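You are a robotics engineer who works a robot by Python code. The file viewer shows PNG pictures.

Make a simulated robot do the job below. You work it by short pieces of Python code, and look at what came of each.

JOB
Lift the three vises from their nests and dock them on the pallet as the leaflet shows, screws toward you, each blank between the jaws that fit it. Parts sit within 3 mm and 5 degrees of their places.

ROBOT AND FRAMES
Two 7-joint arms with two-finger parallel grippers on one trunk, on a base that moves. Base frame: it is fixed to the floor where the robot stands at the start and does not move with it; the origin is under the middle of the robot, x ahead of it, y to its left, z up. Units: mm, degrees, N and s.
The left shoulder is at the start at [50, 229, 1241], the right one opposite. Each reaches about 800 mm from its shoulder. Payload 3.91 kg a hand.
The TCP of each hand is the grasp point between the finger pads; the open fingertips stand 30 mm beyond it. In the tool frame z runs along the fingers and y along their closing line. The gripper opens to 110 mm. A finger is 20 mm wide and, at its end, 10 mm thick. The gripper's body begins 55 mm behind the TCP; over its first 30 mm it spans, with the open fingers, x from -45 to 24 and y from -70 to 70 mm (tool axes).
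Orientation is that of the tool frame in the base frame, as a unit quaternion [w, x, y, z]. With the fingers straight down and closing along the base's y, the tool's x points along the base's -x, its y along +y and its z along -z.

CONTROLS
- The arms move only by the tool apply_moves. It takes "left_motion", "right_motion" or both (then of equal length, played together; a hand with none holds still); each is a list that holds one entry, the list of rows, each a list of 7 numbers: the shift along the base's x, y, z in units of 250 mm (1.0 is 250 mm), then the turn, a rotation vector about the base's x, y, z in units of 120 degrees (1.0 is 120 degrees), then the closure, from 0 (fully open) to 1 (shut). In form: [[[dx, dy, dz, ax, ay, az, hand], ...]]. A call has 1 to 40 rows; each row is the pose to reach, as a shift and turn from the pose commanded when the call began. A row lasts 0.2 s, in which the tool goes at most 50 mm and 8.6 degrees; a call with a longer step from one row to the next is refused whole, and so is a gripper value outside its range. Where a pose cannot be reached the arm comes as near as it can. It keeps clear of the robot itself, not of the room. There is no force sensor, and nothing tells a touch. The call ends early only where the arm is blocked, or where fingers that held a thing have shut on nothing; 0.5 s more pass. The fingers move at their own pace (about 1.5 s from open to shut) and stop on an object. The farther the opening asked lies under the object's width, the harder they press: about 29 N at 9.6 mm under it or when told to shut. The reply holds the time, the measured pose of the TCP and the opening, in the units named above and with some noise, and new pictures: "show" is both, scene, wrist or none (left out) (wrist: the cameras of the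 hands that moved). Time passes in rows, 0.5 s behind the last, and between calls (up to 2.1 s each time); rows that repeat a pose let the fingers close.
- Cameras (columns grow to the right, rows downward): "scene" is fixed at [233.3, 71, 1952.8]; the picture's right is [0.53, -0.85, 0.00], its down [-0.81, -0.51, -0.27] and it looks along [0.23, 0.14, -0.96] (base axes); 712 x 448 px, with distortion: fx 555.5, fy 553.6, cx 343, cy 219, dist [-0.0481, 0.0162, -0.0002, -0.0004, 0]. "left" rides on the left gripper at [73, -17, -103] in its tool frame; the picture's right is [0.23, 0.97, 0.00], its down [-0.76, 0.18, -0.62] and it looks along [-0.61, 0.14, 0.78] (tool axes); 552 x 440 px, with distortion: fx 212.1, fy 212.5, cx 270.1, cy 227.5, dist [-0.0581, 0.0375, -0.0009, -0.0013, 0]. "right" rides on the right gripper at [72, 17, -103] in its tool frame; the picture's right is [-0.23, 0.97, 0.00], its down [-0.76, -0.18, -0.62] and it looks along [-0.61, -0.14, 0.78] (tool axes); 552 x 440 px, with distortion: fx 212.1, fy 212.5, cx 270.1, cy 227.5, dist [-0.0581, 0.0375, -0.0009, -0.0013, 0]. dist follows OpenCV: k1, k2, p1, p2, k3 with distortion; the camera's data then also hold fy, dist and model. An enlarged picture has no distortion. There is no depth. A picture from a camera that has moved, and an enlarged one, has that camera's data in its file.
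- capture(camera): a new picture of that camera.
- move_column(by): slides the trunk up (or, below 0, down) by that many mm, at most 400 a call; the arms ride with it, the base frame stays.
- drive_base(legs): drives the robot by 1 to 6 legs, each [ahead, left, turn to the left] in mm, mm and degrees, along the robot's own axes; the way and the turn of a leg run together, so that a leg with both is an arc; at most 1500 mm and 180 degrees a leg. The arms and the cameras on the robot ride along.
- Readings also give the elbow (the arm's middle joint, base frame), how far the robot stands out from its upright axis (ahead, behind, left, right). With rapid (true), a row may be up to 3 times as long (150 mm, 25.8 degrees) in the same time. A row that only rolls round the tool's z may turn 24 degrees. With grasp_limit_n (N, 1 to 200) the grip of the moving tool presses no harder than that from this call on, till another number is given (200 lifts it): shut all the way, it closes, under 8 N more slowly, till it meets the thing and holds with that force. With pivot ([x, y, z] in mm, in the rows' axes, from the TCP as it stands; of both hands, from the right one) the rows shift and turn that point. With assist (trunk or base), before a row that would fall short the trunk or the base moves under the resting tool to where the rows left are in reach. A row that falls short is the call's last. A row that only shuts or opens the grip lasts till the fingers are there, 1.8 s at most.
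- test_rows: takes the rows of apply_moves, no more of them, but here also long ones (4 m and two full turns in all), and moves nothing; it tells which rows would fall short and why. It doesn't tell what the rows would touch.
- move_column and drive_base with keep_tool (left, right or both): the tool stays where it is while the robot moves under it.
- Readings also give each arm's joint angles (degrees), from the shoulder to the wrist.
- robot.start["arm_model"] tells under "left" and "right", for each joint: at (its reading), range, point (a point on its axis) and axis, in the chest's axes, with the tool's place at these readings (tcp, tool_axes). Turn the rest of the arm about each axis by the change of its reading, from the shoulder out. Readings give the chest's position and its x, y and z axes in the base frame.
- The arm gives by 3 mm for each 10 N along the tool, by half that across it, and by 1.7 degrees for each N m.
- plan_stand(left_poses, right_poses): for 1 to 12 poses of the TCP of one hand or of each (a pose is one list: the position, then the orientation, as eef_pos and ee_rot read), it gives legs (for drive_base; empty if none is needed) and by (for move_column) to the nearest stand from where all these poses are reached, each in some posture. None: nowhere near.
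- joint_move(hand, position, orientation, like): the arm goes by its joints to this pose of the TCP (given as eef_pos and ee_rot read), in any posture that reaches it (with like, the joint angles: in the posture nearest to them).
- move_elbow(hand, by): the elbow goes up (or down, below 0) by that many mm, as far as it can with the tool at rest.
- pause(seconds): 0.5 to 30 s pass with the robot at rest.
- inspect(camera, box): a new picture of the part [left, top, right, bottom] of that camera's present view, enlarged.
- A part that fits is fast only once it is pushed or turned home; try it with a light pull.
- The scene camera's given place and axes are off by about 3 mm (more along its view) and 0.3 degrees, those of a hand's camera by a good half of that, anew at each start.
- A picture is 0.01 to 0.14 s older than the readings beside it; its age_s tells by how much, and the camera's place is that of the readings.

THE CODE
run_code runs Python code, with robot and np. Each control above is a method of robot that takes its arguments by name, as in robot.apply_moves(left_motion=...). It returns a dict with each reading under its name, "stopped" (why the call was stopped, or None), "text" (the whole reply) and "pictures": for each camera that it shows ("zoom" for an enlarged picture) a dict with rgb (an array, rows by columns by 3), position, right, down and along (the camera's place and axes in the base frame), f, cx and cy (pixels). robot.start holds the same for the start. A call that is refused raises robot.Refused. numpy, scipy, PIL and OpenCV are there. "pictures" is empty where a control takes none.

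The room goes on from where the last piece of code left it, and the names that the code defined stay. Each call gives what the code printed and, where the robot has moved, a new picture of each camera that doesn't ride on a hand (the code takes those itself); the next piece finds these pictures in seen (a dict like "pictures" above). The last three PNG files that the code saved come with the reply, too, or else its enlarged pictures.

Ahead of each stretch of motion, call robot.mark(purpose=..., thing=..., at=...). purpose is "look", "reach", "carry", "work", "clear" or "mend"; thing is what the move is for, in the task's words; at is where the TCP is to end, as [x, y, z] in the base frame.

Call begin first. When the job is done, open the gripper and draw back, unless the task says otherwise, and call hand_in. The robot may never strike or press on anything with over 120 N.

Request:
begin()

```text
The code runs in /workdir/runs/start0.
clock: 0.0
left_eef_pos: [349.0, 406.0, 1205.5]
left_ee_rot: [0.0, 0.0, 1.0, 0.0]
left_width: 109.8
left_joint angles: [2.5, 117.5, 8.2, 110.8, 119.4, -89.6, 22.1]
left_elbow: [63.4, 502.7, 1388.0]
right_eef_pos: [288.1, 0.2, 1205.8]
right_ee_rot: [0.0, 0.0, 1.0, -0.001]
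right_width: 110.1
right_joint angles: [106.6, 14.8, -74.5, 114.3, -66.9, 100.6, -76.2]
right_elbow: [341.4, -287.6, 1332.5]
trunk travel left (down, up): [-461.0, 42.0]
robot x, y, heading: [3.7, 0.7, -0.1]
stands out: [405.0, 295.0, 574.0, 349.0]
chest position: [0.0, -0.3, 1241.4]
chest axes: [[1.0, 0.0, 0.0], [0.0, 1.0, 0.0], [0.0, 0.0, 1.0]]
at 0 s; pictures: scene
```

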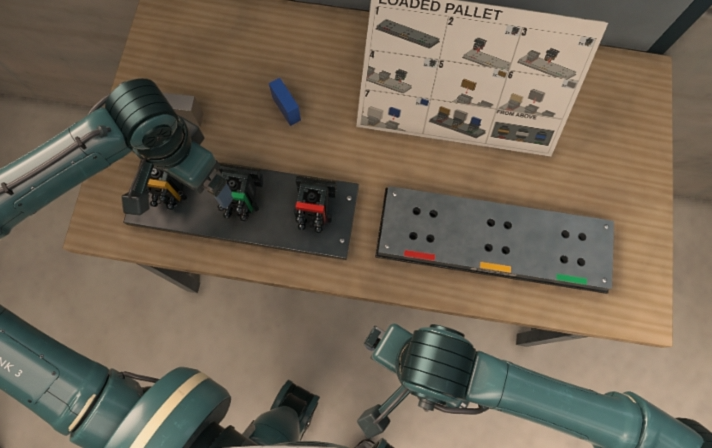

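```python
from PIL import Image
print(robot.start.keys())
print(robot.start['arm_model'])
def save(p,name):
    Image.fromarray(np.asarray(p['rgb']).astype(np.uint8)).save(name)
r=robot.inspect(camera='scene',box=[350,0,615,165]); p=r['pictures']['zoom']; print({k:v for k,v in p.items() if k!='rgb'},p['rgb'].shape); save(p,'a.png')
r=robot.inspect(camera='scene',box=[110,130,370,290]); save(r['pictures']['zoom'],'b.png')
r=robot.inspect(camera='scene',box=[365,160,625,320]); save(r['pictures']['zoom'],'c.png')
```

```text
dict_keys(['stopped', 'text', 'clock', 'left_eef_pos', 'left_ee_rot', 'left_width', 'left_joint angles', 'left_elbow', 'right_eef_pos', 'right_ee_rot', 'right_width', 'right_joint angles', 'right_elbow', 'trunk travel left (down, up)', 'robot x, y, heading', 'stands out', 'chest position', 'chest axes', 'pictures', 'arm_model'])
{'left': {'at': [2.49, 117.53, 8.19, 110.77, 119.41, -89.62, 22.12], 'range': [[-66.0, 170.0], [-23.0, 147.0], [-147.0, 147.0], [2.0, 144.0], [-164.0, 164.0], [-115.0, 115.0], [-172.0, 172.0]], 'point': [[50.0, 164.6, 0.0], [50.0, 229.0, 0.0], [48.1, 311.5, 42.9], [63.4, 502.6, 146.5], [159.0, 482.6, 155.8], [348.0, 405.9, 154.7], [348.1, 405.9, 99.7]], 'axis': [[0.0, -1.0, 0.0], [0.9991, 0.0, 0.0435], [0.0201, -0.8868, -0.4618], [0.1804, 0.4575, -0.8707], [-0.9266, 0.376, 0.0055], [-0.376, -0.9266, -0.0008], [-0.0014, -0.0003, 1.0]], 'slides': [False, False, False, False, False, False, False], 'tcp': [348.3, 406.0, -35.3], 'tool_axes': [[-1.0, -0.0006, -0.0014], [-0.0006, 1.0, 0.0003], [0.0014, 0.0003, -1.0]]}, 'right': {'at': [106.58, 14.78, -74.52, 114.26, -66.91, 100.55, -76.17], 'range': [[-66.0, 170.0], [-23.0, 147.0], [-147.0, 147.0], [2.0, 144.0], [-164.0, 164.0], [-115.0, 115.0], [-172.0, 172.0]], 'point': [[50.0, -164.6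, 0.0], [50.0, -229.0, 0.0], [136.2, -252.7, 25.7], [340.5, -289.4, 92.0], [336.1, -194.8, 117.4], [288.0, -0.1, 154.9], [288.0, -0.1, 99.9]], 'axis': [[0.0, -1.0, 0.0], [0.2853, 0.0, -0.9584], [0.9267, -0.2551, 0.2759], [-0.3402, -0.2581, 0.9042], [-0.2355, 0.9543, 0.1838], [-0.9709, -0.2396, 0.0], [-0.0002, 0.0007, -1.0]], 'slides': [False, False, False, False, False, False, False], 'tcp': [288.0, 0.0, -35.1], 'tool_axes': [[-1.0, -0.0006, 0.0002], [-0.0006, 1.0, 0.0007], [-0.0002, 0.0007, -1.0]]}}
{'position': array([ 233.3,   71. , 1952.8]), 'right': array([ 0.5328, -0.8462,  0.    ]), 'down': array([-0.8145, -0.5129, -0.2713]), 'along': array([ 0.2296,  0.1445, -0.9625]), 'f': 1465.3, 'cx': -18.5, 'cy': 590.8, 'age_s': 0.049} (449, 712, 3)
at 0 s; pictures: a.png, b.png, c.png
```

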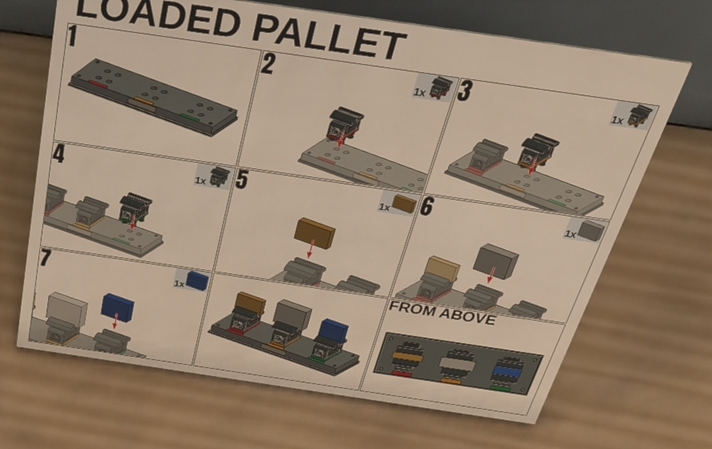

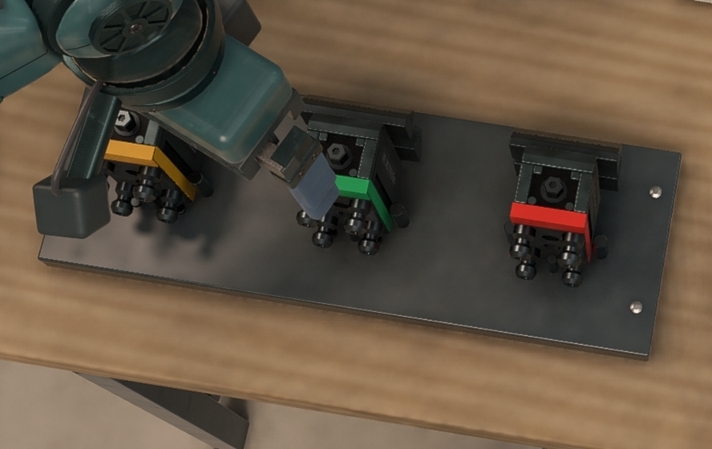

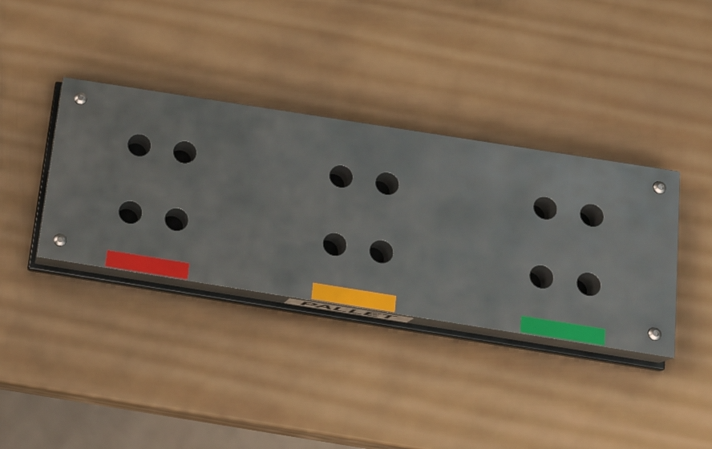

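```python
def zoom(cam,box,name=None):
    p=robot.inspect(camera=cam,box=box)['pictures']['zoom']
    if name: save(p,name)
    return p
zoom('scene',[435,10,600,95],'a.png')
zoom('scene',[355,50,520,140],'b.png')
zoom('scene',[425,90,570,160],'c.png')
```

```text
at 0 s; pictures: a.png, b.png, c.png
```

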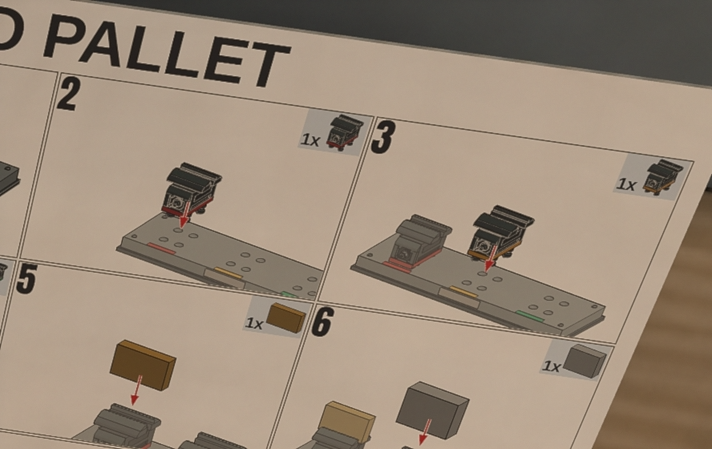

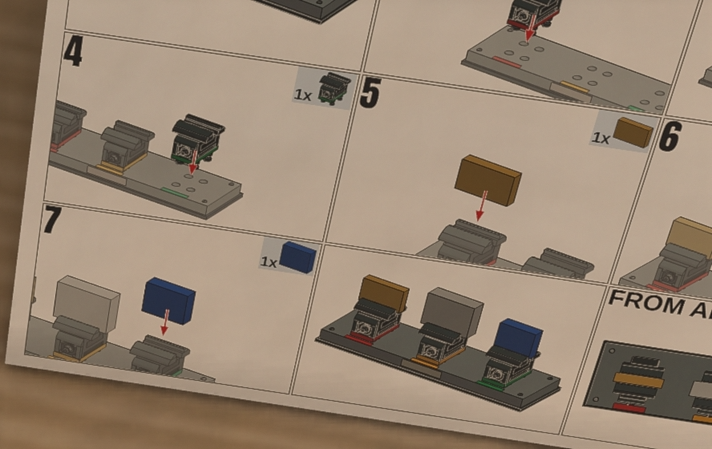

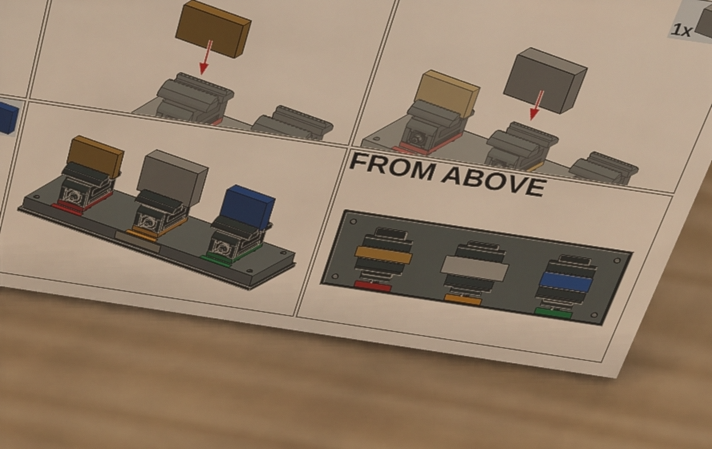

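```python
zoom('scene',[270,165,360,240],'a.png')
pl=robot.capture(camera='left')['pictures']['left'];save(pl,'b.png')
pr=robot.capture(camera='right')['pictures']['right'];save(pr,'c.png')
print({k:v for k,v in pl.items() if k!='rgb'})
```

```text
{'position': array([ 274.8,  390.7, 1308.6]), 'right': array([-2.273e-01,  9.738e-01, -6.000e-04]), 'down': array([0.7611, 0.178 , 0.6238]), 'along': array([ 0.6076,  0.1414, -0.7816]), 'f': 212.1, 'cx': 270.1, 'cy': 227.5, 'fy': 212.5, 'dist': array([-0.0581,  0.0375, -0.0009, -0.0013,  0.    ]), 'model': 'radial', 'age_s': 0.026}
at 0 s; pictures: a.png, b.png, c.png
```

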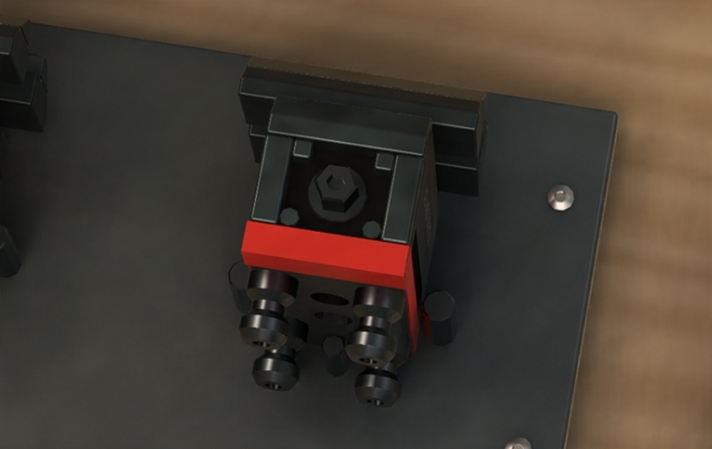

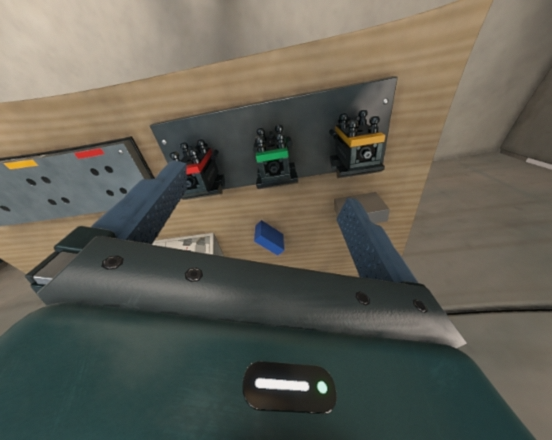

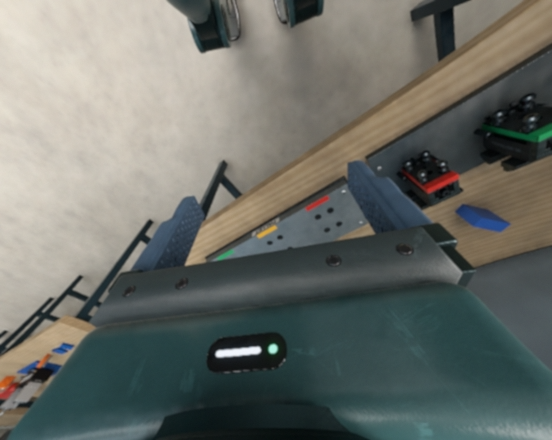

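```python
zoom('scene',[60,0,360,190],'a.png')
zoom('left',[220,170,440,300],'b.png')
zoom('right',[380,80,552,300],'c.png')
```

```text
at 0 s; pictures: a.png, b.png, c.png
```

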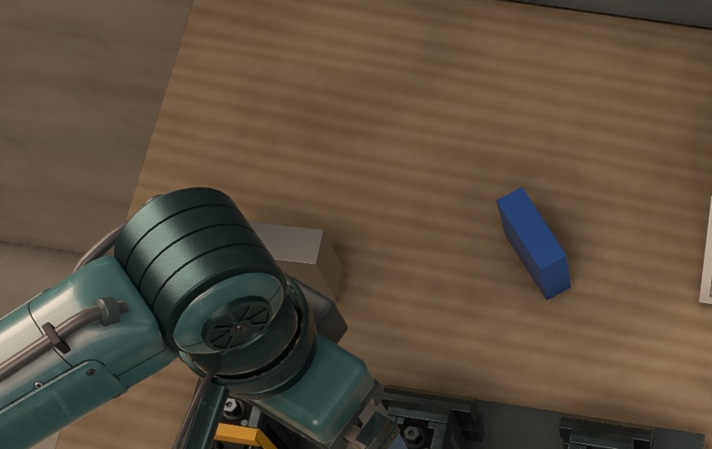

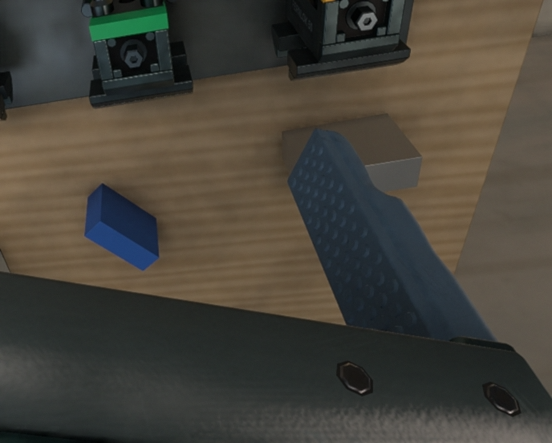

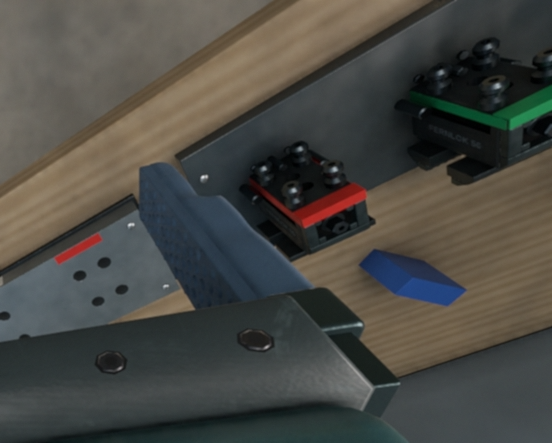

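```python
zoom('scene',[480,30,712,230],'a.png')
zoom('left',[300,0,520,200],'b.png')
zoom('left',[0,90,300,300],'c.png')
```

```text
at 0 s; pictures: a.png, b.png, c.png
```

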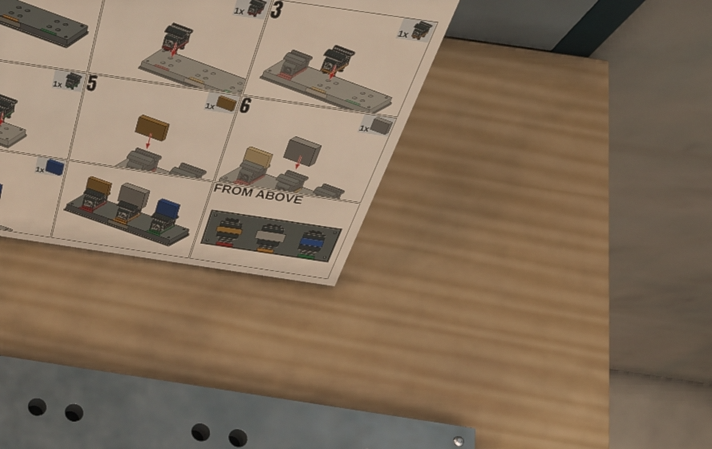

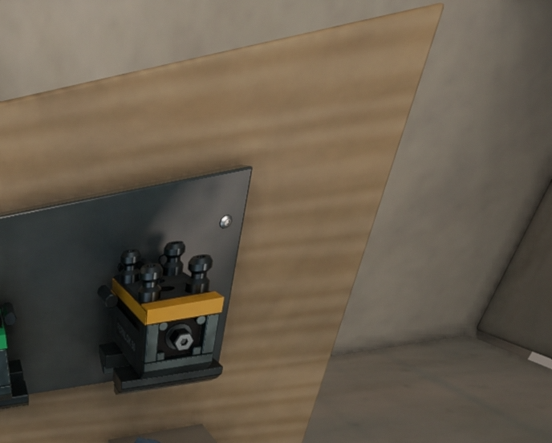

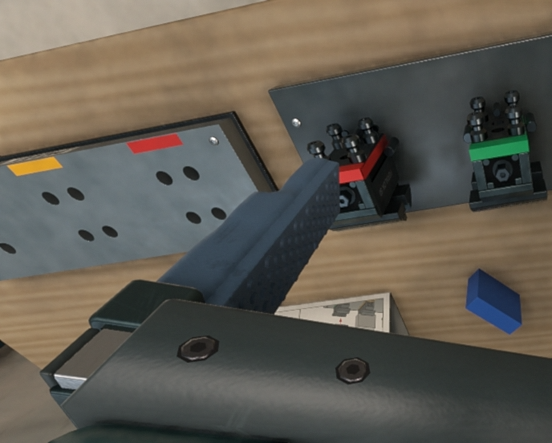

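```python
import cv2
from scipy.spatial.transform import Rotation as Rot
from scipy.optimize import least_squares
np.set_printoptions(precision=2,suppress=True,linewidth=160)
def ray(p,u,v):
    fx=p['f']; fy=p.get('fy',fx)
    if 'dist' in p and p['dist'] is not None:
        K=np.array([[fx,0,p['cx']],[0,fy,p['cy']],[0,0,1.]])
        x,y=cv2.undistortPointsIter(np.array([[[u,v]]],float),K,np.array(p['dist'],float),None,None,(3,50,1e-9))[0,0]
    else: x,y=(u-p['cx'])/fx,(v-p['cy'])/fy
    d=x*np.array(p['right'])+y*np.array(p['down'])+np.array(p['along'])
    return np.array(p['position'],float),d/np.linalg.norm(d)
def proj(p,P):
    P=np.atleast_2d(P)-np.array(p['position'])
    x=P@p['right'];y=P@p['down'];z=P@p['along'];x=x/z;y=y/z
    if 'dist' in p and p['dist'] is not None:
        k1,k2,p1,p2,k3=p['dist'];r2=x*x+y*y;s=1+k1*r2+k2*r2*r2+k3*r2**3
        x,y=x*s+2*p1*x*y+p2*(r2+2*x*x),y*s+p1*(r2+2*y*y)+2*p2*x*y
    return np.c_[p['f']*x+p['cx'],p.get('fy',p['f'])*y+p['cy']]
def onz(p,u,v,z):
    o,d=ray(p,u,v); return o+d*(z-o[2])/d[2]
def tri(*obs):
    A=np.zeros((3,3));b=np.zeros(3);rs=[ray(*o) for o in obs]
    for o,d in rs:
        M=np.eye(3)-np.outer(d,d);A+=M;b+=M@o
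    X=np.linalg.solve(A,b)
    return X,[round(float(np.linalg.norm(np.cross(X-o,d))),2) for o,d in rs]
sN=zoom('scene',[110,130,370,290]); sP=zoom('scene',[365,160,625,320]); lA=zoom('left',[0,90,300,300]); rA=zoom('right',[380,80,552,300]); sB=zoom('scene',[60,0,360,190]); lB=zoom('left',[220,170,440,300]); lC=zoom('left',[300,0,520,200])
s0=robot.capture(camera='scene')['pictures']['scene']
print('nest screw',tri((sN,636,308),(lA,296,123),(rA,204,178)))
print('pallet screw',tri((sP,60,241),(lA,214,141),(rA,131,226)))
print('hole',tri((sP,130,212),(lA,191,174),(rA,104,263)))
print('hole',tri((sP,176,219),(lA,164,178),(rA,80,276)))
print('hole',tri((sP,139,145),(lA,219,214),(rA,122,290)))
print('hole',tri((sP,185,152),(lA,193,217),(rA,98,302)))
print('nest corner',tri((sN,38,258),(lC,251,168)))
print('table corner',tri((s0,64,250),(lC,443,5)))
zoom('right',[0,290,140,440],'a.png')
zoom('scene',[280,0,420,140],'b.png')
```

```text
nest screw (array([450.79, 210.85, 869.32]), [1.76, 0.81, 1.46])
pallet screw (array([485.7 , 128.  , 881.62]), [1.9, 0.77, 1.84])
hole (array([531.68,  95.13, 881.31]), [2.14, 1.2, 2.35])
hole (array([544.44,  64.09, 881.64]), [2.7, 1.55, 2.52])
hole (array([580.04, 115.52, 880.57]), [2.08, 1.25, 2.33])
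hole (array([592.82,  83.68, 880.7 ]), [2.76, 1.87, 2.23])
nest corner (array([247.37, 596.73, 892.3 ]), [0.25, 0.25])
table corner (array([136.29, 684.44, 856.18]), [2.02, 2.02])
at 0 s; pictures: a.png, b.png
```

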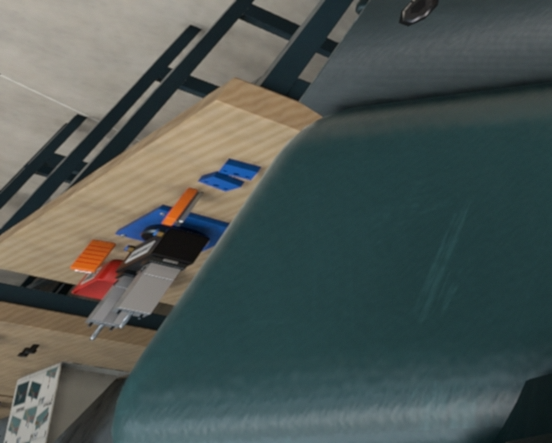

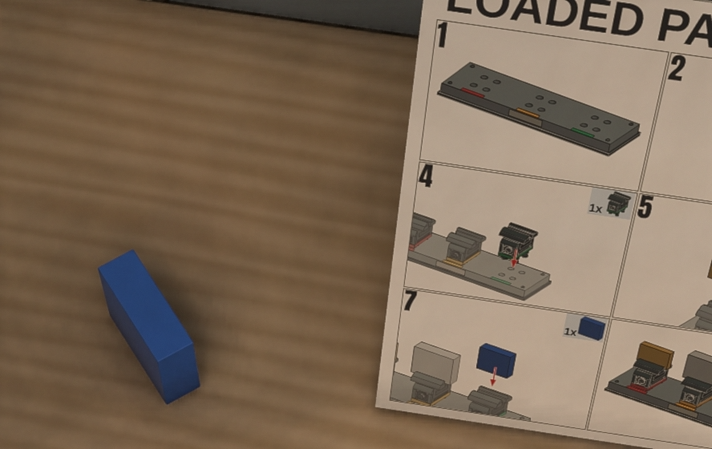

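```python
hp=[(130,212),(176,219),(139,145),(185,152),(334,244),(381,251),(341,176),(387,183),(541,276),(588,284),(545,208),(592,215)]
H=np.array([onz(sP,u,v,881) for u,v in hp]);print(H)
C=H.reshape(3,4,3).mean(1);print(C, np.diff(C,axis=0))
d=C[0]-C[2]; ang=np.degrees(np.arctan2(d[1],d[0]))-90; print('heading',ang,np.linalg.norm(d)/2)
Rt=Rot.from_euler('z',ang,degrees=True).as_matrix()
T=lambda P:np.asarray(P)@Rt
W=lambda P:np.asarray(P)@Rt.T
print(T(H))
for n,uv in dict(fl=(64,250),fr=(672,347),br=(673,56),bl=(139,0),leafL=(357,127),leafR=(551,156)).items(): print(n,T(onz(s0,*uv,856)))
for uv in [(38,258),(648,354),(682,153)]: print('nest',T(onz(sN,*uv,867)))
print('red screw',[T(x) if i==0 else x for i,x in enumerate(tri((sN,554,187),(lA,349,196),(rA,342,226)))])
print('green screw',[T(x) if i==0 else x for i,x in enumerate(tri((sN,338,154),(lA,503,177)))])
print('yel screw',[T(x) if i==0 else x for i,x in enumerate(tri((sN,124,119),(lC,184,342)))])
print('blue',[T(x) if i==0 else x for i,x in enumerate(tri((sB,542,270),(lB,102,222)))])
print('blue',[T(x) if i==0 else x for i,x in enumerate(tri((sB,522,188),(lB,143,271)))])
print('grey',[T(x) if i==0 else x for i,x in enumerate(tri((sB,317,264),(lB,295,172)))])
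print(T([349,406,1205]),T([288,0,1205]),T([50,229,1241]),T([50,-229,1241]))
def ortho(p,z,xr,yr,s=1.0):
    xs=np.arange(xr[1],xr[0],-1/s);ys=np.arange(yr[1],yr[0],-1/s)
    X,Y=np.meshgrid(xs,ys,indexing='ij');P=W(np.c_[X.ravel(),Y.ravel(),np.full(X.size,z)])
    uv=proj(p,P).reshape(*X.shape,2).astype(np.float32)
    return cv2.remap(np.asarray(p['rgb']).astype(np.uint8),uv[...,0],uv[...,1],cv2.INTER_CUBIC)
Image.fromarray(np.vstack([ortho(q,856,(200,950),(-400,800),0.7) for q in (s0,pl)])).save('a.png')
```

```text
[[ 533.99   95.19  881.  ]
 [ 547.43   63.88  881.  ]
 [ 582.08  115.45  881.  ]
 [ 595.64   83.72  881.  ]
 [ 592.72  -43.39  881.  ]
 [ 606.4   -74.96  881.  ]
 [ 641.15  -23.38  881.  ]
 [ 654.55  -54.75  881.  ]
 [ 651.92 -182.19  881.  ]
 [ 664.77 -213.72  881.  ]
 [ 699.64 -162.19  881.  ]
 [ 713.27 -193.81  881.  ]]
[[ 564.79   89.56  881.  ]
 [ 623.7   -49.12  881.  ]
 [ 682.4  -187.98  881.  ]] [[  58.92 -138.68    0.  ]
 [  58.69 -138.86    0.  ]]
heading 22.965618186734872 150.71513258004182
[[ 528.81 -120.7   881.  ]
 [ 528.97 -154.78  881.  ]
 [ 580.99 -120.81  881.  ]
 [ 581.09 -155.32  881.  ]
 [ 528.81 -271.22  881.  ]
 [ 529.09 -305.62  881.  ]
 [ 581.21 -271.69  881.  ]
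 [ 581.31 -305.8   881.  ]
 [ 529.16 -422.12  881.  ]
 [ 528.69 -456.16  881.  ]
 [ 580.9  -422.32  881.  ]
 [ 581.11 -456.75  881.  ]]
fl [391.11 575.4  856.  ]
fr [ 392.96 -654.32  856.  ]
br [1051.63 -658.09  856.  ]
bl [998.7  580.97 856.  ]
leafL [756.53  27.24 856.  ]
leafR [ 757.33 -392.13  856.  ]
nest [465.9 464.6 867. ]
nest [466.84   3.68 867.  ]
nest [624.93   2.89 867.  ]
red screw [array([549.6 ,  85.54, 967.88]), [2.74, 2.92, 1.98]]
green screw [array([550.25, 233.85, 971.89]), [0.94, 0.94]]
yel screw [array([555.3 , 392.03, 957.93]), [0.99, 0.99]]
blue [array([742.01, 170.74, 907.3 ]), [1.03, 1.03]]
blue [array([816.63, 202.43, 911.43]), [0.07, 0.07]]
grey [array([710.15, 364.44, 913.62]), [3.28, 3.28]]
[ 479.75  237.65 1205.  ] [ 265.17 -112.37 1205.  ] [ 135.39  191.34 1241.  ] [ -43.31 -230.36 1241.  ]
at 0 s; pictures: a.png
```

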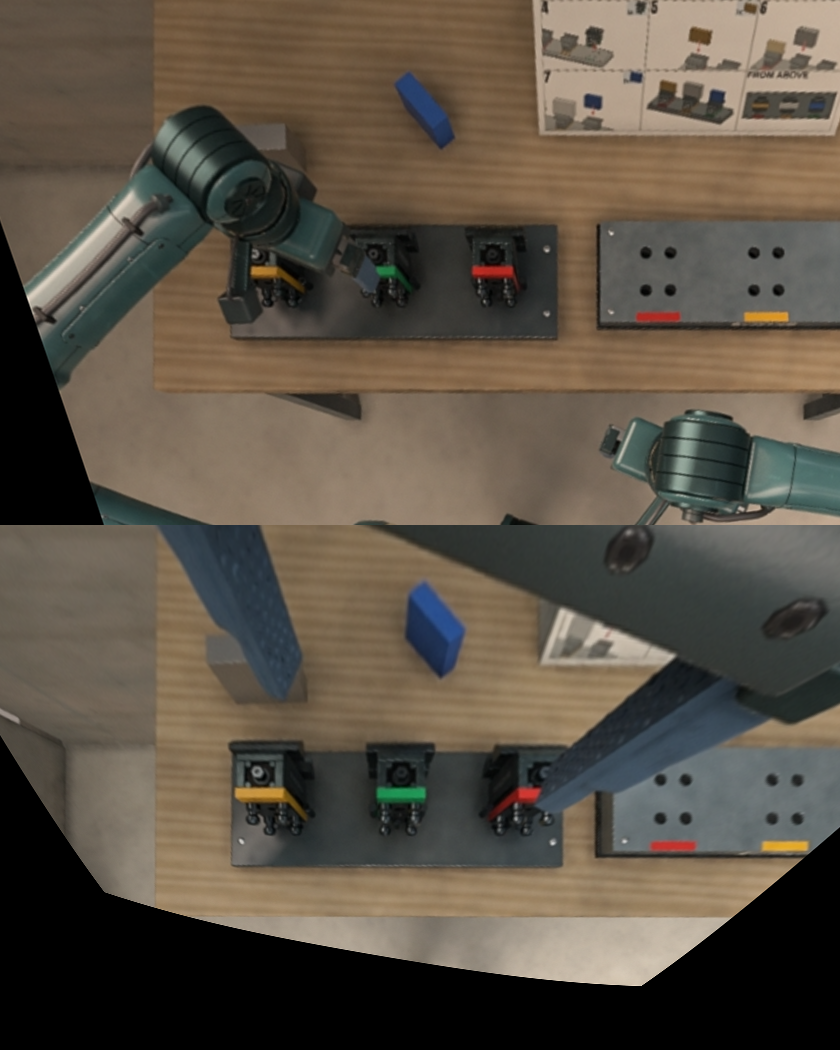

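```python
o,d=ray(s0,607,22);o=T(o);d=T(d);print('leaf top right',o+d*(-392-o[1])/d[1])
zoom('scene',[130,70,250,150],'a.png')
zoom('left',[320,180,400,245],'b.png')
zoom('right',[465,85,552,180],'c.png')
```

```text
leaf top right [ 911.   -392.   1113.62]
at 0 s; pictures: a.png, b.png, c.png
```

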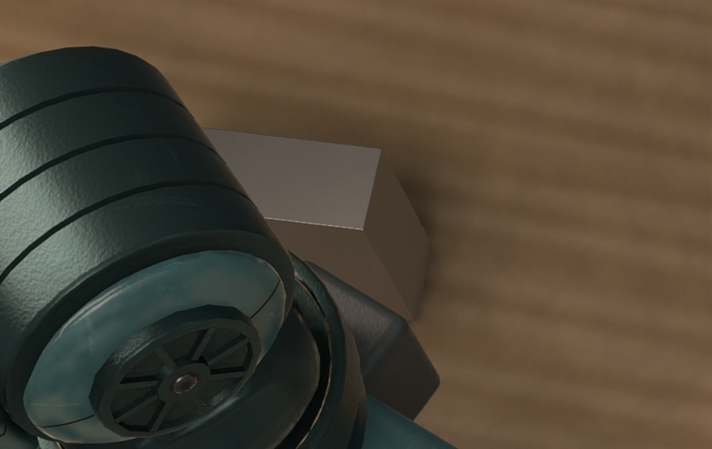

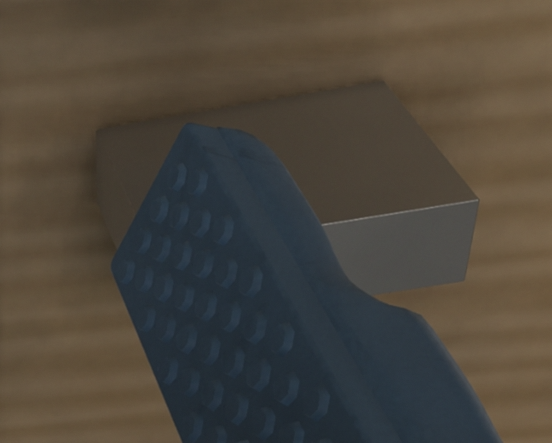

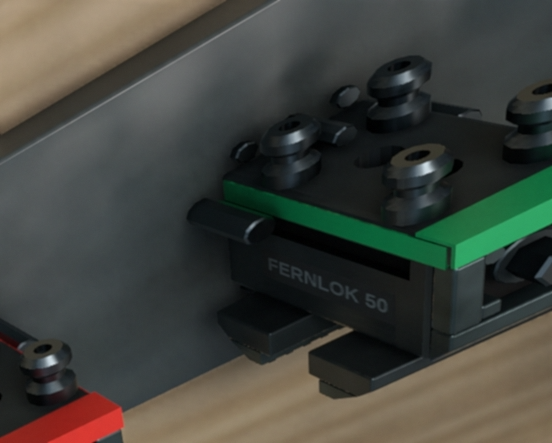

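```python
lY=zoom('left',[315,100,405,185],'a.png')
lG=zoom('left',[232,115,322,195],'b.png')
rR=zoom('right',[390,140,470,212],'c.png')
```

```text
at 0 s; pictures: a.png, b.png, c.png
```

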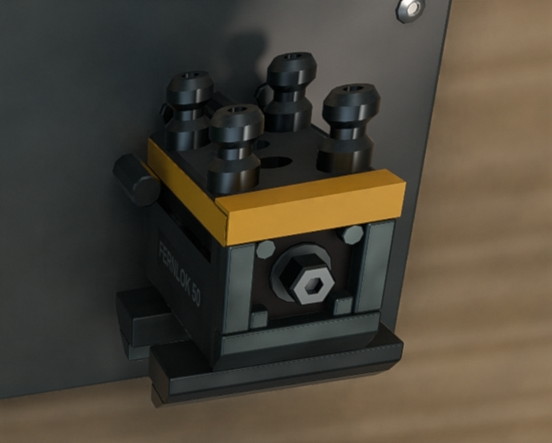

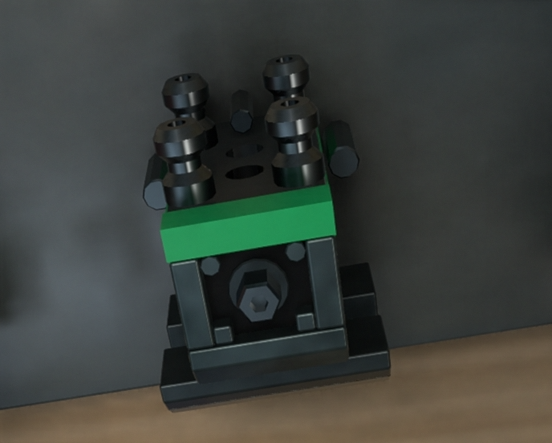

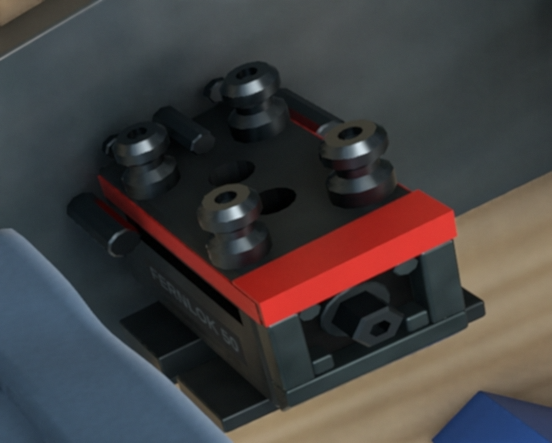

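```python
sR=zoom('scene',[270,165,360,240]); rG=zoom('right',[465,85,552,180]); sGr=zoom('scene',[130,70,250,150]); lGr=zoom('left',[320,180,400,245])
def corr(p,c):
    # c: offset (3, cam axes), rot (3, deg, cam axes)
    q=dict(p);M=np.c_[p['right'],p['down'],p['along']]
    U,_,Vt=np.linalg.svd(M);M=U@Vt
    q['position']=np.array(p['position'])+M@c[:3]
    M=M@Rot.from_rotvec(c[3:6],degrees=True).as_matrix()
    q['right'],q['down'],q['along']=M.T
    return q
P0=dict(bw=25,bt=10,L=85,j0=45,j1=52,jw=38,su=25,sl=98,ww=24,Lb=83,zn=867,zp=881,xn=525,yR=85,yG=235,yY=385,px=555,py=-288,pa=0,pp=150,hx=26,hy=17,
        u1R=72,u1G=73,u1Y=75,u0G=50,u0Y=55,l1G=35,l1Y=30,l0G=12,l0Y=10,st=22,jt=60,u2G=55)
def obs0(q):
    g=type('o',(),q);O=[]
    def V(y,u,v,w): return W([g.xn+u,y+v,g.zn+w])
    def add(c,p,y,l):
        for uv,pt in l: O.append((c,p,uv,V(y,*pt)))
    add(0,sR,g.yR,[((246,222),(g.bt,g.bw,g.L)),((410,246),(g.bt,-g.bw,g.L)),((243,249),(0,g.bw,g.L)),((405,276),(0,-g.bw,g.L)),((338,184),(g.su,0,g.sl)),((239,93),(g.j0,g.jw,g.u1R)),((481,128),(g.j0,-g.jw,g.u1R)),((244,70),(g.j1,g.jw,g.u1R)),((484,105),(g.j1,-g.jw,g.u1R))])
    add(1,lY,g.yY,[((227,210),(0,-g.bw,g.L)),((405,183),(0,g.bw,g.L)),((226,245),(g.bt,-g.bw,g.L)),((401,216),(g.bt,g.bw,g.L)),((149,139),(0,-g.bw,0)),((315,285),(g.su,0,g.sl)),((170,376),(g.j0,-g.jw,g.u1Y)),((403,338),(g.j0,g.jw,g.u1Y)),((170,396),(g.j1,-g.jw,g.u1Y)),((149,349),(g.j0,-g.jw,g.u0Y)),((117,293),(g.j0,-g.jw,g.l0Y)),((132,318),(g.j0,-g.jw,g.l1Y)),
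      ((237,108),(-g.st,-g.hy,g.L/2+g.hx)),((354,88),(-g.st,g.hy,g.L/2+g.hx)),((190,74),(-g.st,-g.hy,g.L/2-g.hx)),((293,56),(-g.st,g.hy,g.L/2-g.hx))])
    add(1,lG,g.yG,[((161,229),(0,-g.bw,g.L)),((333,201),(0,g.bw,g.L)),((165,262),(g.bt,-g.bw,g.L)),((336,235),(g.bt,g.bw,g.L)),((259,303),(g.su,0,g.sl)),((160,387),(g.j0,-g.jw,g.u1G)),((390,351),(g.j0,g.jw,g.u1G)),((177,121),(-g.st,-g.hy,g.L/2+g.hx)),((291,100),(-g.st,g.hy,g.L/2+g.hx)),((183,75),(-g.st,-g.hy,g.L/2-g.hx)),((285,57),(-g.st,g.hy,g.L/2-g.hx))])
    add(2,rG,g.yG,[((456,247),(0,-g.bw,g.L)),((452,270),(g.bt,-g.bw,g.L)),((223,181),(0,-g.bw,0)),((428,359),(g.j0,-g.ww,g.Lb)),((309,351),(g.j0,-g.jw,g.u0G)),((371,376),(g.j0,-g.jw,g.u1G)),((218,315),(g.j0,-g.jw,g.l0G)),((267,335),(g.j0,-g.jw,g.l1G)),((321,391),(g.jt,-g.jw,g.u2G)),((419,154),(-g.st,-g.hy,g.L/2+g.hx)),((291,125),(-g.st,-g.hy,g.L/2-g.hx)),((401,65),(-g.st,g.hy,g.L/2-g.hx))])
    add(2,rR,g.yR,[((258,303),(0,-g.bw,g.L)),((455,210),(0,g.bw,g.L)),((263,327),(g.bt,-g.bw,g.L)),((455,236),(g.bt,g.bw,g.L)),((98,177),(0,-g.bw,0)),((379,328),(g.su,0,g.sl)),((227,197),(-g.st,-g.hy,g.L/2+g.hx)),((352,134),(-g.st,g.hy,g.L/2+g.hx)),((137,134),(-g.st,-g.hy,g.L/2-g.hx)),((248,75),(-g.st,g.hy,g.L/2-g.hx)),((223,417),(g.j0,-g.jw,g.u1R)),((485,300),(g.j0,g.jw,g.u1R))])
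    Rp=Rot.from_euler('z',g.pa,degrees=True).as_matrix()
    HH=[W(np.array([g.px,g.py,g.zp])+Rp@[sx*g.hx,k*g.pp+sy*g.hy,0]) for k in (1,0,-1) for sx in(-1,1) for sy in (1,-1)]
    for uv,h in zip(hp,HH): O.append((0,sP,uv,h))
    for uv,h in zip([(191,174),(164,178),(219,214),(193,217),(75,194),(50,198),(110,232),(86,235)],HH): O.append((1,lA,uv,h))
    for uv,h in zip([(104,263),(80,276),(122,290),(98,302)],HH): O.append((2,rA,uv,h))
    return O
keys=list(P0)
def res(x):
    q=dict(zip(keys,x));cs=x[len(keys):].reshape(3,6);r=[]
    for c,p,uv,X in obs0(q): r+=list((proj(corr(p,cs[c]),X)[0]-uv)/1.2)
    r+=list(cs[0]/[3,3,5,.3,.3,.3])+list(cs[1]/[1.8,1.8,2.5,.2,.2,.2])+list(cs[2]/[1.8,1.8,2.5,.2,.2,.2])
    r+=[(q[k]-P0[k])/30 for k in keys]
    return np.array(r)
s=least_squares(res,np.r_[list(P0.values()),np.zeros(18)],loss='soft_l1')
Q=dict(zip(keys,s.x));print({k:round(v,1) for k,v in Q.items()});CS=s.x[len(keys):].reshape(3,6);print(CS,np.sqrt(np.mean(s.fun**2)),np.abs(s.fun).max())
```

```text
{'bw': np.float64(25.5), 'bt': np.float64(9.5), 'L': np.float64(97.9), 'j0': np.float64(55.4), 'j1': np.float64(63.4), 'jw': np.float64(38.4), 'su': np.float64(24.0), 'sl': np.float64(104.1), 'ww': np.float64(23.0), 'Lb': np.float64(87.9), 'zn': np.float64(871.5), 'zp': np.float64(880.7), 'xn': np.float64(521.8), 'yR': np.float64(85.7), 'yG': np.float64(235.9), 'yY': np.float64(385.9), 'px': np.float64(550.8), 'py': np.float64(-283.3), 'pa': np.float64(-0.0), 'pp': np.float64(149.7), 'hx': np.float64(26.0), 'hy': np.float64(17.0), 'u1R': np.float64(81.9), 'u1G': np.float64(85.3), 'u1Y': np.float64(86.6), 'u0G': np.float64(57.5), 'u0Y': np.float64(62.4), 'l1G': np.float64(37.3), 'l1Y': np.float64(33.3), 'l0G': np.float64(11.3), 'l0Y': np.float64(6.6), 'st': np.float64(23.3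), 'jt': np.float64(73.0), 'u2G': np.float64(62.7)}
[[-0.72 -0.69  4.8  -0.21 -0.18  0.02]
 [ 0.51 -0.71  2.85  0.25  0.11 -0.08]
 [-1.06  1.26 -4.47  0.16  0.05 -0.15]] 0.8812412117625018 4.099537124514304
at 0 s; pictures: 034_zoom.png, 035_zoom.png, 036_zoom.png
```

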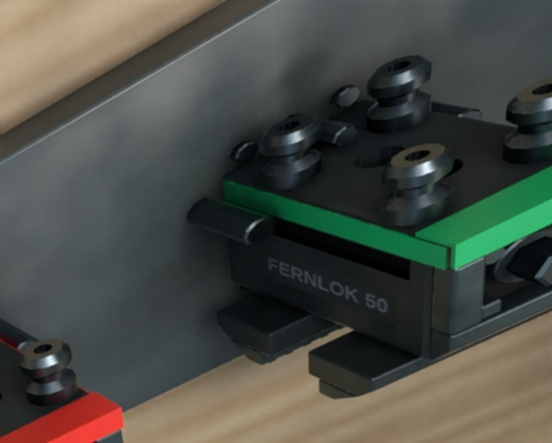

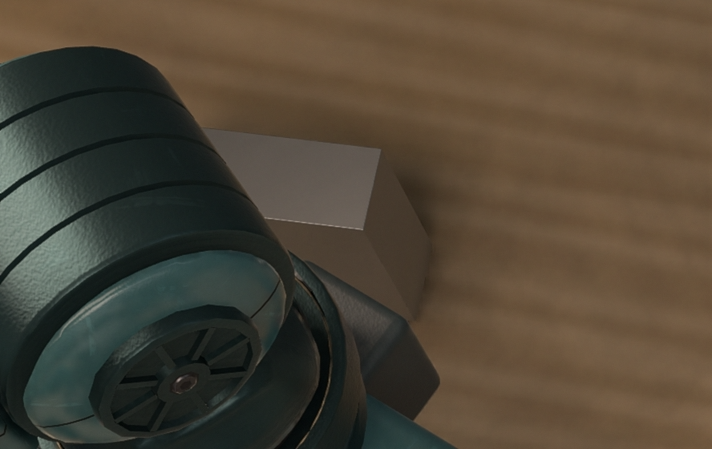

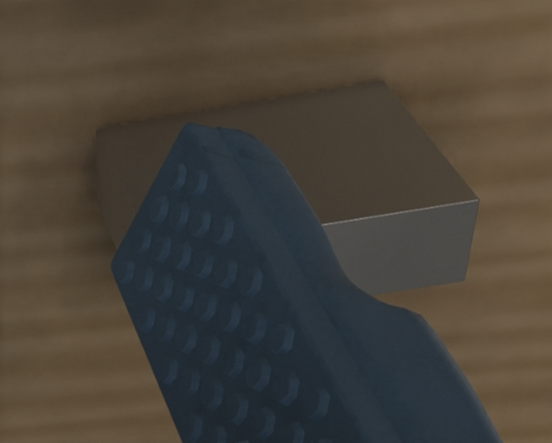

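```python
for i in range(5):
    r=robot.capture(camera='left');p=r['pictures']['left'];print(r.get('left_eef_pos'),r.get('left_ee_rot'),p['position'],p['along'],r.get('clock'))
print(r['text'])
tiles=[]
im=np.asarray(s0['rgb']).astype(np.uint8)
acc=np.mean([robot.capture(camera='scene')['pictures']['scene']['rgb'] for i in range(6)],0)
Image.fromarray(np.clip(acc*1.5,0,255).astype(np.uint8)).resize((1424,896),Image.LANCZOS).save('a.png')
acc=np.mean([robot.capture(camera='left')['pictures']['left']['rgb'] for i in range(6)],0)
Image.fromarray(np.clip(acc*1.3,0,255).astype(np.uint8)).resize((1104,880),Image.LANCZOS).rotate(180).save('b.png')
acc=np.mean([robot.capture(camera='right')['pictures']['right']['rgb'] for i in range(6)],0)
Image.fromarray(np.clip(acc*1.2,0,255).astype(np.uint8)).resize((1104,880),Image.LANCZOS).rotate(180).save('c.png')
```

```text
None None [ 274.8  390.7 1308.6] [ 0.61  0.14 -0.78] None
None None [ 274.8  390.7 1308.6] [ 0.61  0.14 -0.78] None
None None [ 274.8  390.7 1308.6] [ 0.61  0.14 -0.78] None
None None [ 274.8  390.7 1308.6] [ 0.61  0.14 -0.78] None
None None [ 274.8  390.7 1308.6] [ 0.61  0.14 -0.78] None
taken
at 0 s; pictures: a.png, b.png, c.png
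```

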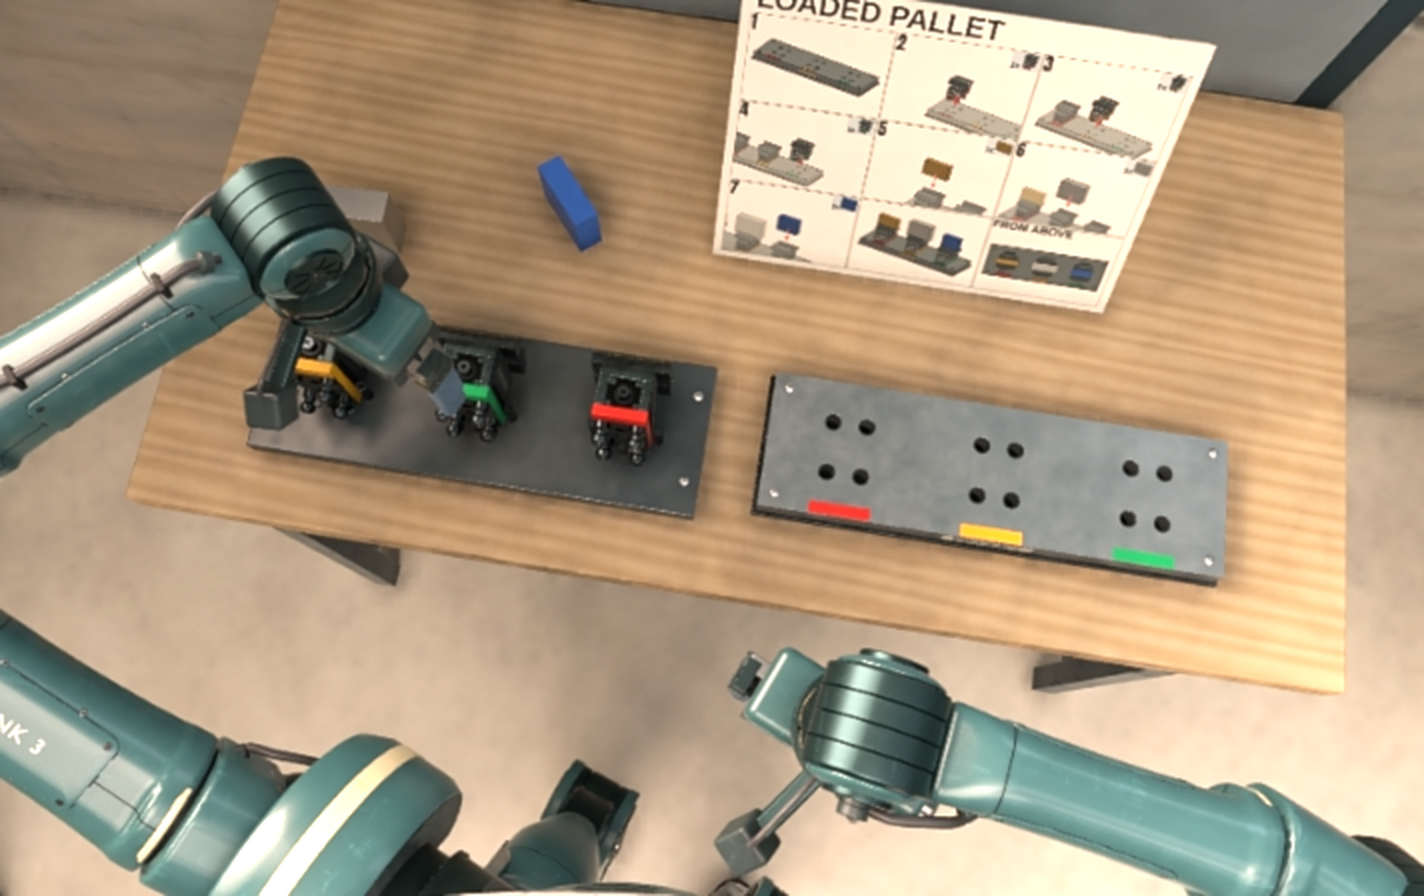

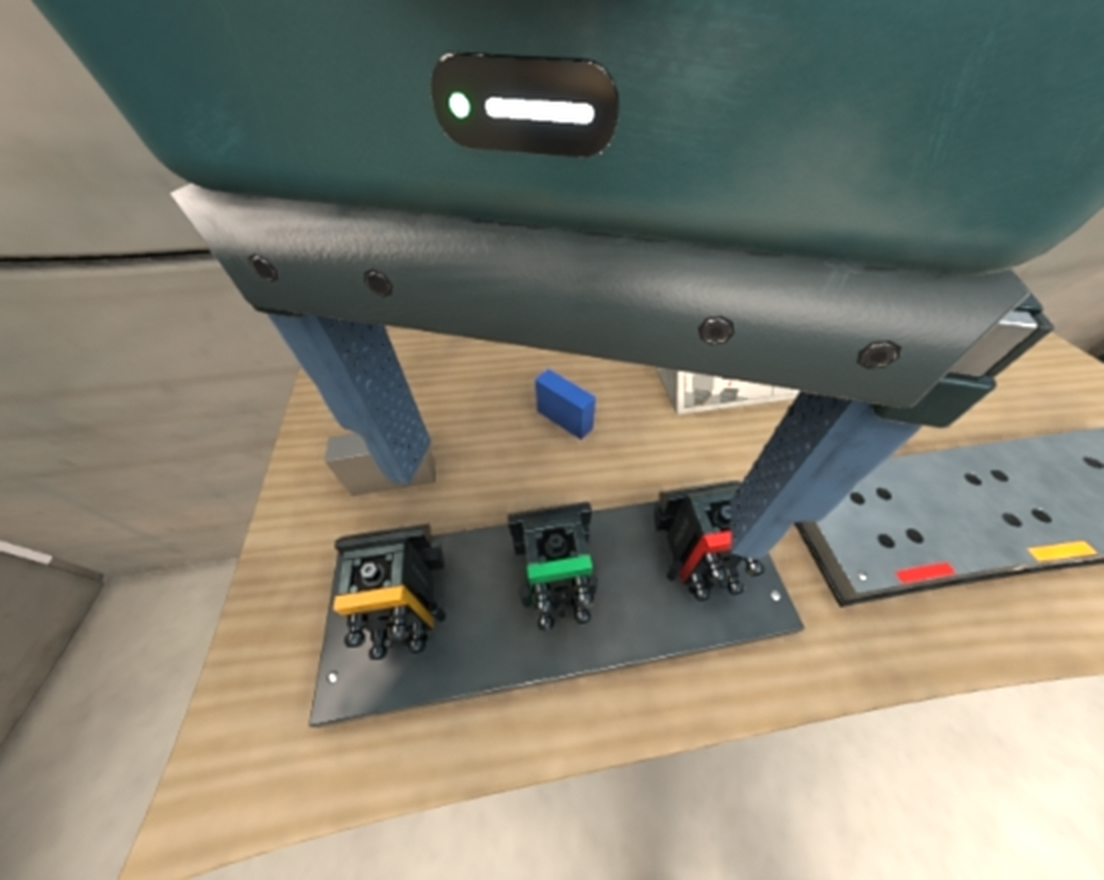

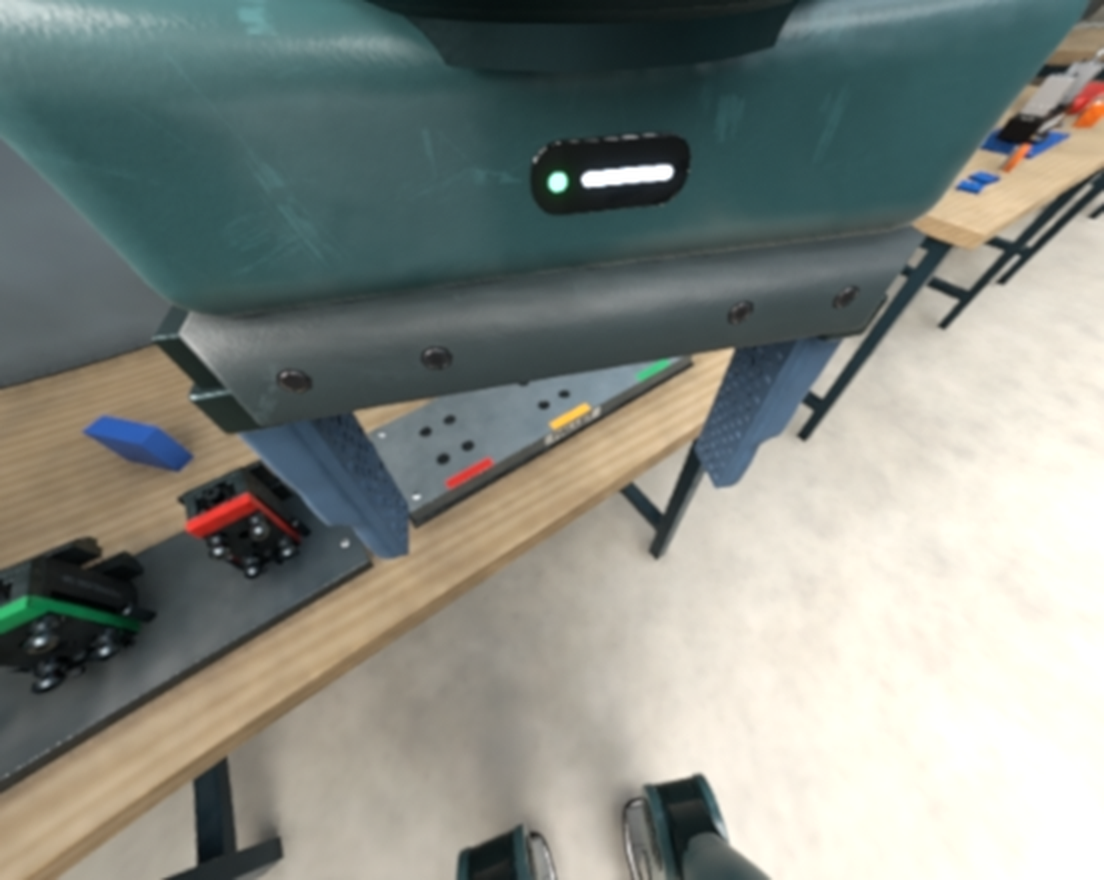

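```python
print('feet',onz(pr,210,50,80),onz(pr,305,22,80),onz(s0,302,384,80))
print('table leg foot',T(onz(pr,552-655/2,440-555/2,0)),T(onz(pr,552-280/2,440-850/2,0)))
AM=robot.start['arm_model']
def fk(h,q,full=False):
    m=AM[h];R=np.eye(3);t=np.zeros(3);pts=[];axs=[]
    for a,p,q0,qq in zip(m['axis'],m['point'],m['at'],q):
        a=np.array(a);p=np.array(p);pts.append(R@p+t);axs.append(R@a)
        Ri=cv2.Rodrigues(a/np.linalg.norm(a)*np.radians(qq-q0))[0]
        t=t+R@(p-Ri@p);R=R@Ri
    P=R@np.array(m['tcp'])+t;M=R@np.array(m['tool_axes']).T
    return (P,M,np.array(pts),np.array(axs)) if full else (P,M)
def ik(h,P,M,q0,it=60,k=0.3):
    rg=np.array(AM[h]['range']);q=np.array(q0,float);mid=rg.mean(1);half=(rg[:,1]-rg[:,0])/2
    for i in range(it):
        p,m,pts,axs=fk(h,q,True)
        e=np.r_[(P-p)/300,Rot.from_matrix(M@m.T).as_rotvec()]
        J=np.r_[np.cross(axs,p-pts).T/300,axs.T]
        Ji=J.T@np.linalg.inv(J@J.T+1e-4*np.eye(6))
        z=-k*((q-mid)/half)**7 if i<it-6 else np.zeros(7)
        dq=Ji@e+(np.eye(7)-Ji@J)@z
        dq*=min(1,0.3/np.abs(dq).max())
        q=np.clip(q+np.degrees(dq),rg[:,0],rg[:,1])
    p,m=fk(h,q)
    return q,np.linalg.norm(P-p)+5*np.degrees(Rot.from_matrix(M@m.T).magnitude()),np.min(np.r_[q-rg[:,0],rg[:,1]-q])
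DOWN=np.diag([-1.,1,-1])
Ry=lambda a:Rot.from_euler('y',a,degrees=True).as_matrix()
Rz=lambda a:Rot.from_euler('z',a,degrees=True).as_matrix()
Rx=lambda a:Rot.from_euler('x',a,degrees=True).as_matrix()
A=30
Mp=Ry(A)@DOWN; Md=Ry(A-90)@DOWN; print(Mp,Md)
poses={'pR':([556,86,949],Mp),'dR':([522,-134,915],Md),'pY':([556,386,949],Mp),'pY2':([556,386,1000],Mp),'hY':([522,-283,1040],Md),'dY':([522,-283,915],Md),'pG':([556,236,1000],Mp),'dG':([522,-433,915],Md)}
def evalst(h,x,y,th,z,poses=poses,v=False):
    q=AM[h]['at'];out=[]
    for n,(P,M) in poses.items():
        R=Rz(th);q,e,m=ik(h,R.T@(np.array(P)-[x,y,z]),R.T@M,q)
        out.append(m if e<1 else -e)
        if v: print(n,q.round(),round(e,1),round(m),(R@fk(h,q,True)[2][3]+[x,y,z]).round())
    return np.array(out)
import time;t0=time.time()
for h,y in (('left',-200),('left',-120),('right',200)):
  for th in (0,-23) if h=='left' else (0,20):
    for x in (0,60,120):
        print(h,x,y,th,evalst(h,x,y,th,1241).round())
print(time.time()-t0)
```

```text
feet [ 113.58 -234.09   80.  ] [121.54 193.95  80.  ] [136.85 167.24  80.  ]
table leg foot [ 448.62 -602.82    0.  ] [452.64 529.99   0.  ]
[[-0.87  0.   -0.5 ]
 [ 0.    1.    0.  ]
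 [ 0.5   0.   -0.87]] [[-0.5   0.    0.87]
 [ 0.    1.    0.  ]
 [-0.87  0.   -0.5 ]]
left 0 -200 0 [ -311.  -564.  -502.  -431. -1285. -1365. -1209. -1535.]
left 60 -200 0 [ -191.  -424.  -556.  -423. -1470. -1719.  -743. -1497.]
left 120 -200 0 [ -88. -486. -228. -156. -590. -709.   -6. -899.]
left 0 -200 -23 [  -53.  -428.  -384.  -403. -1219. -1325. -1154. -1485.]
left 60 -200 -23 [   7. -262. -233. -122. -251. -444.   25. -669.]
left 120 -200 -23 [  19. -348.   11.   22. -324. -510.    2. -703.]
left 0 -120 0 [ -341.  -544.  -366.  -747. -1345. -1413. -1186. -1057.]
left 60 -120 0 [ -237.  -574.  -268.  -207.  -823.  -858. -1548. -1581.]
left 120 -120 0 [-147. -604. -129.  -46. -754. -814.   -5. -996.]
left 0 -120 -23 [  -72.  -573.  -282.  -231.  -779.  -981.    17. -1192.]
left 60 -120 -23 [   2. -353.   -7.   11. -394. -560.   22. -798.]
left 120 -120 -23 [   9. -430.   14.   16. -457. -612.    8. -809.]
right 0 200 0 [  -16.  -183.  -289.  -276. -1311. -1109. -1553. -1131.]
right 60 200 0 [   17.  -155.  -245.  -234.  -957. -1128. -1145. -1273.]
right 120 200 0 [   23.  -316.  -232.  -232. -1397. -1445.  -990. -1562.]
right 0 200 20 [   19.  -318.   -57.   -50. -1535. -1806. -1338. -1199.]
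right 60 200 20 [   23.  -387.    -7.   -93. -1373. -1496.  -537. -1593.]
right 120 200 20 [  26. -116.   24.   24.    4.    5.   28.   20.]
3.440124273300171
at 0 s; pictures: none, as the robot has not moved
```

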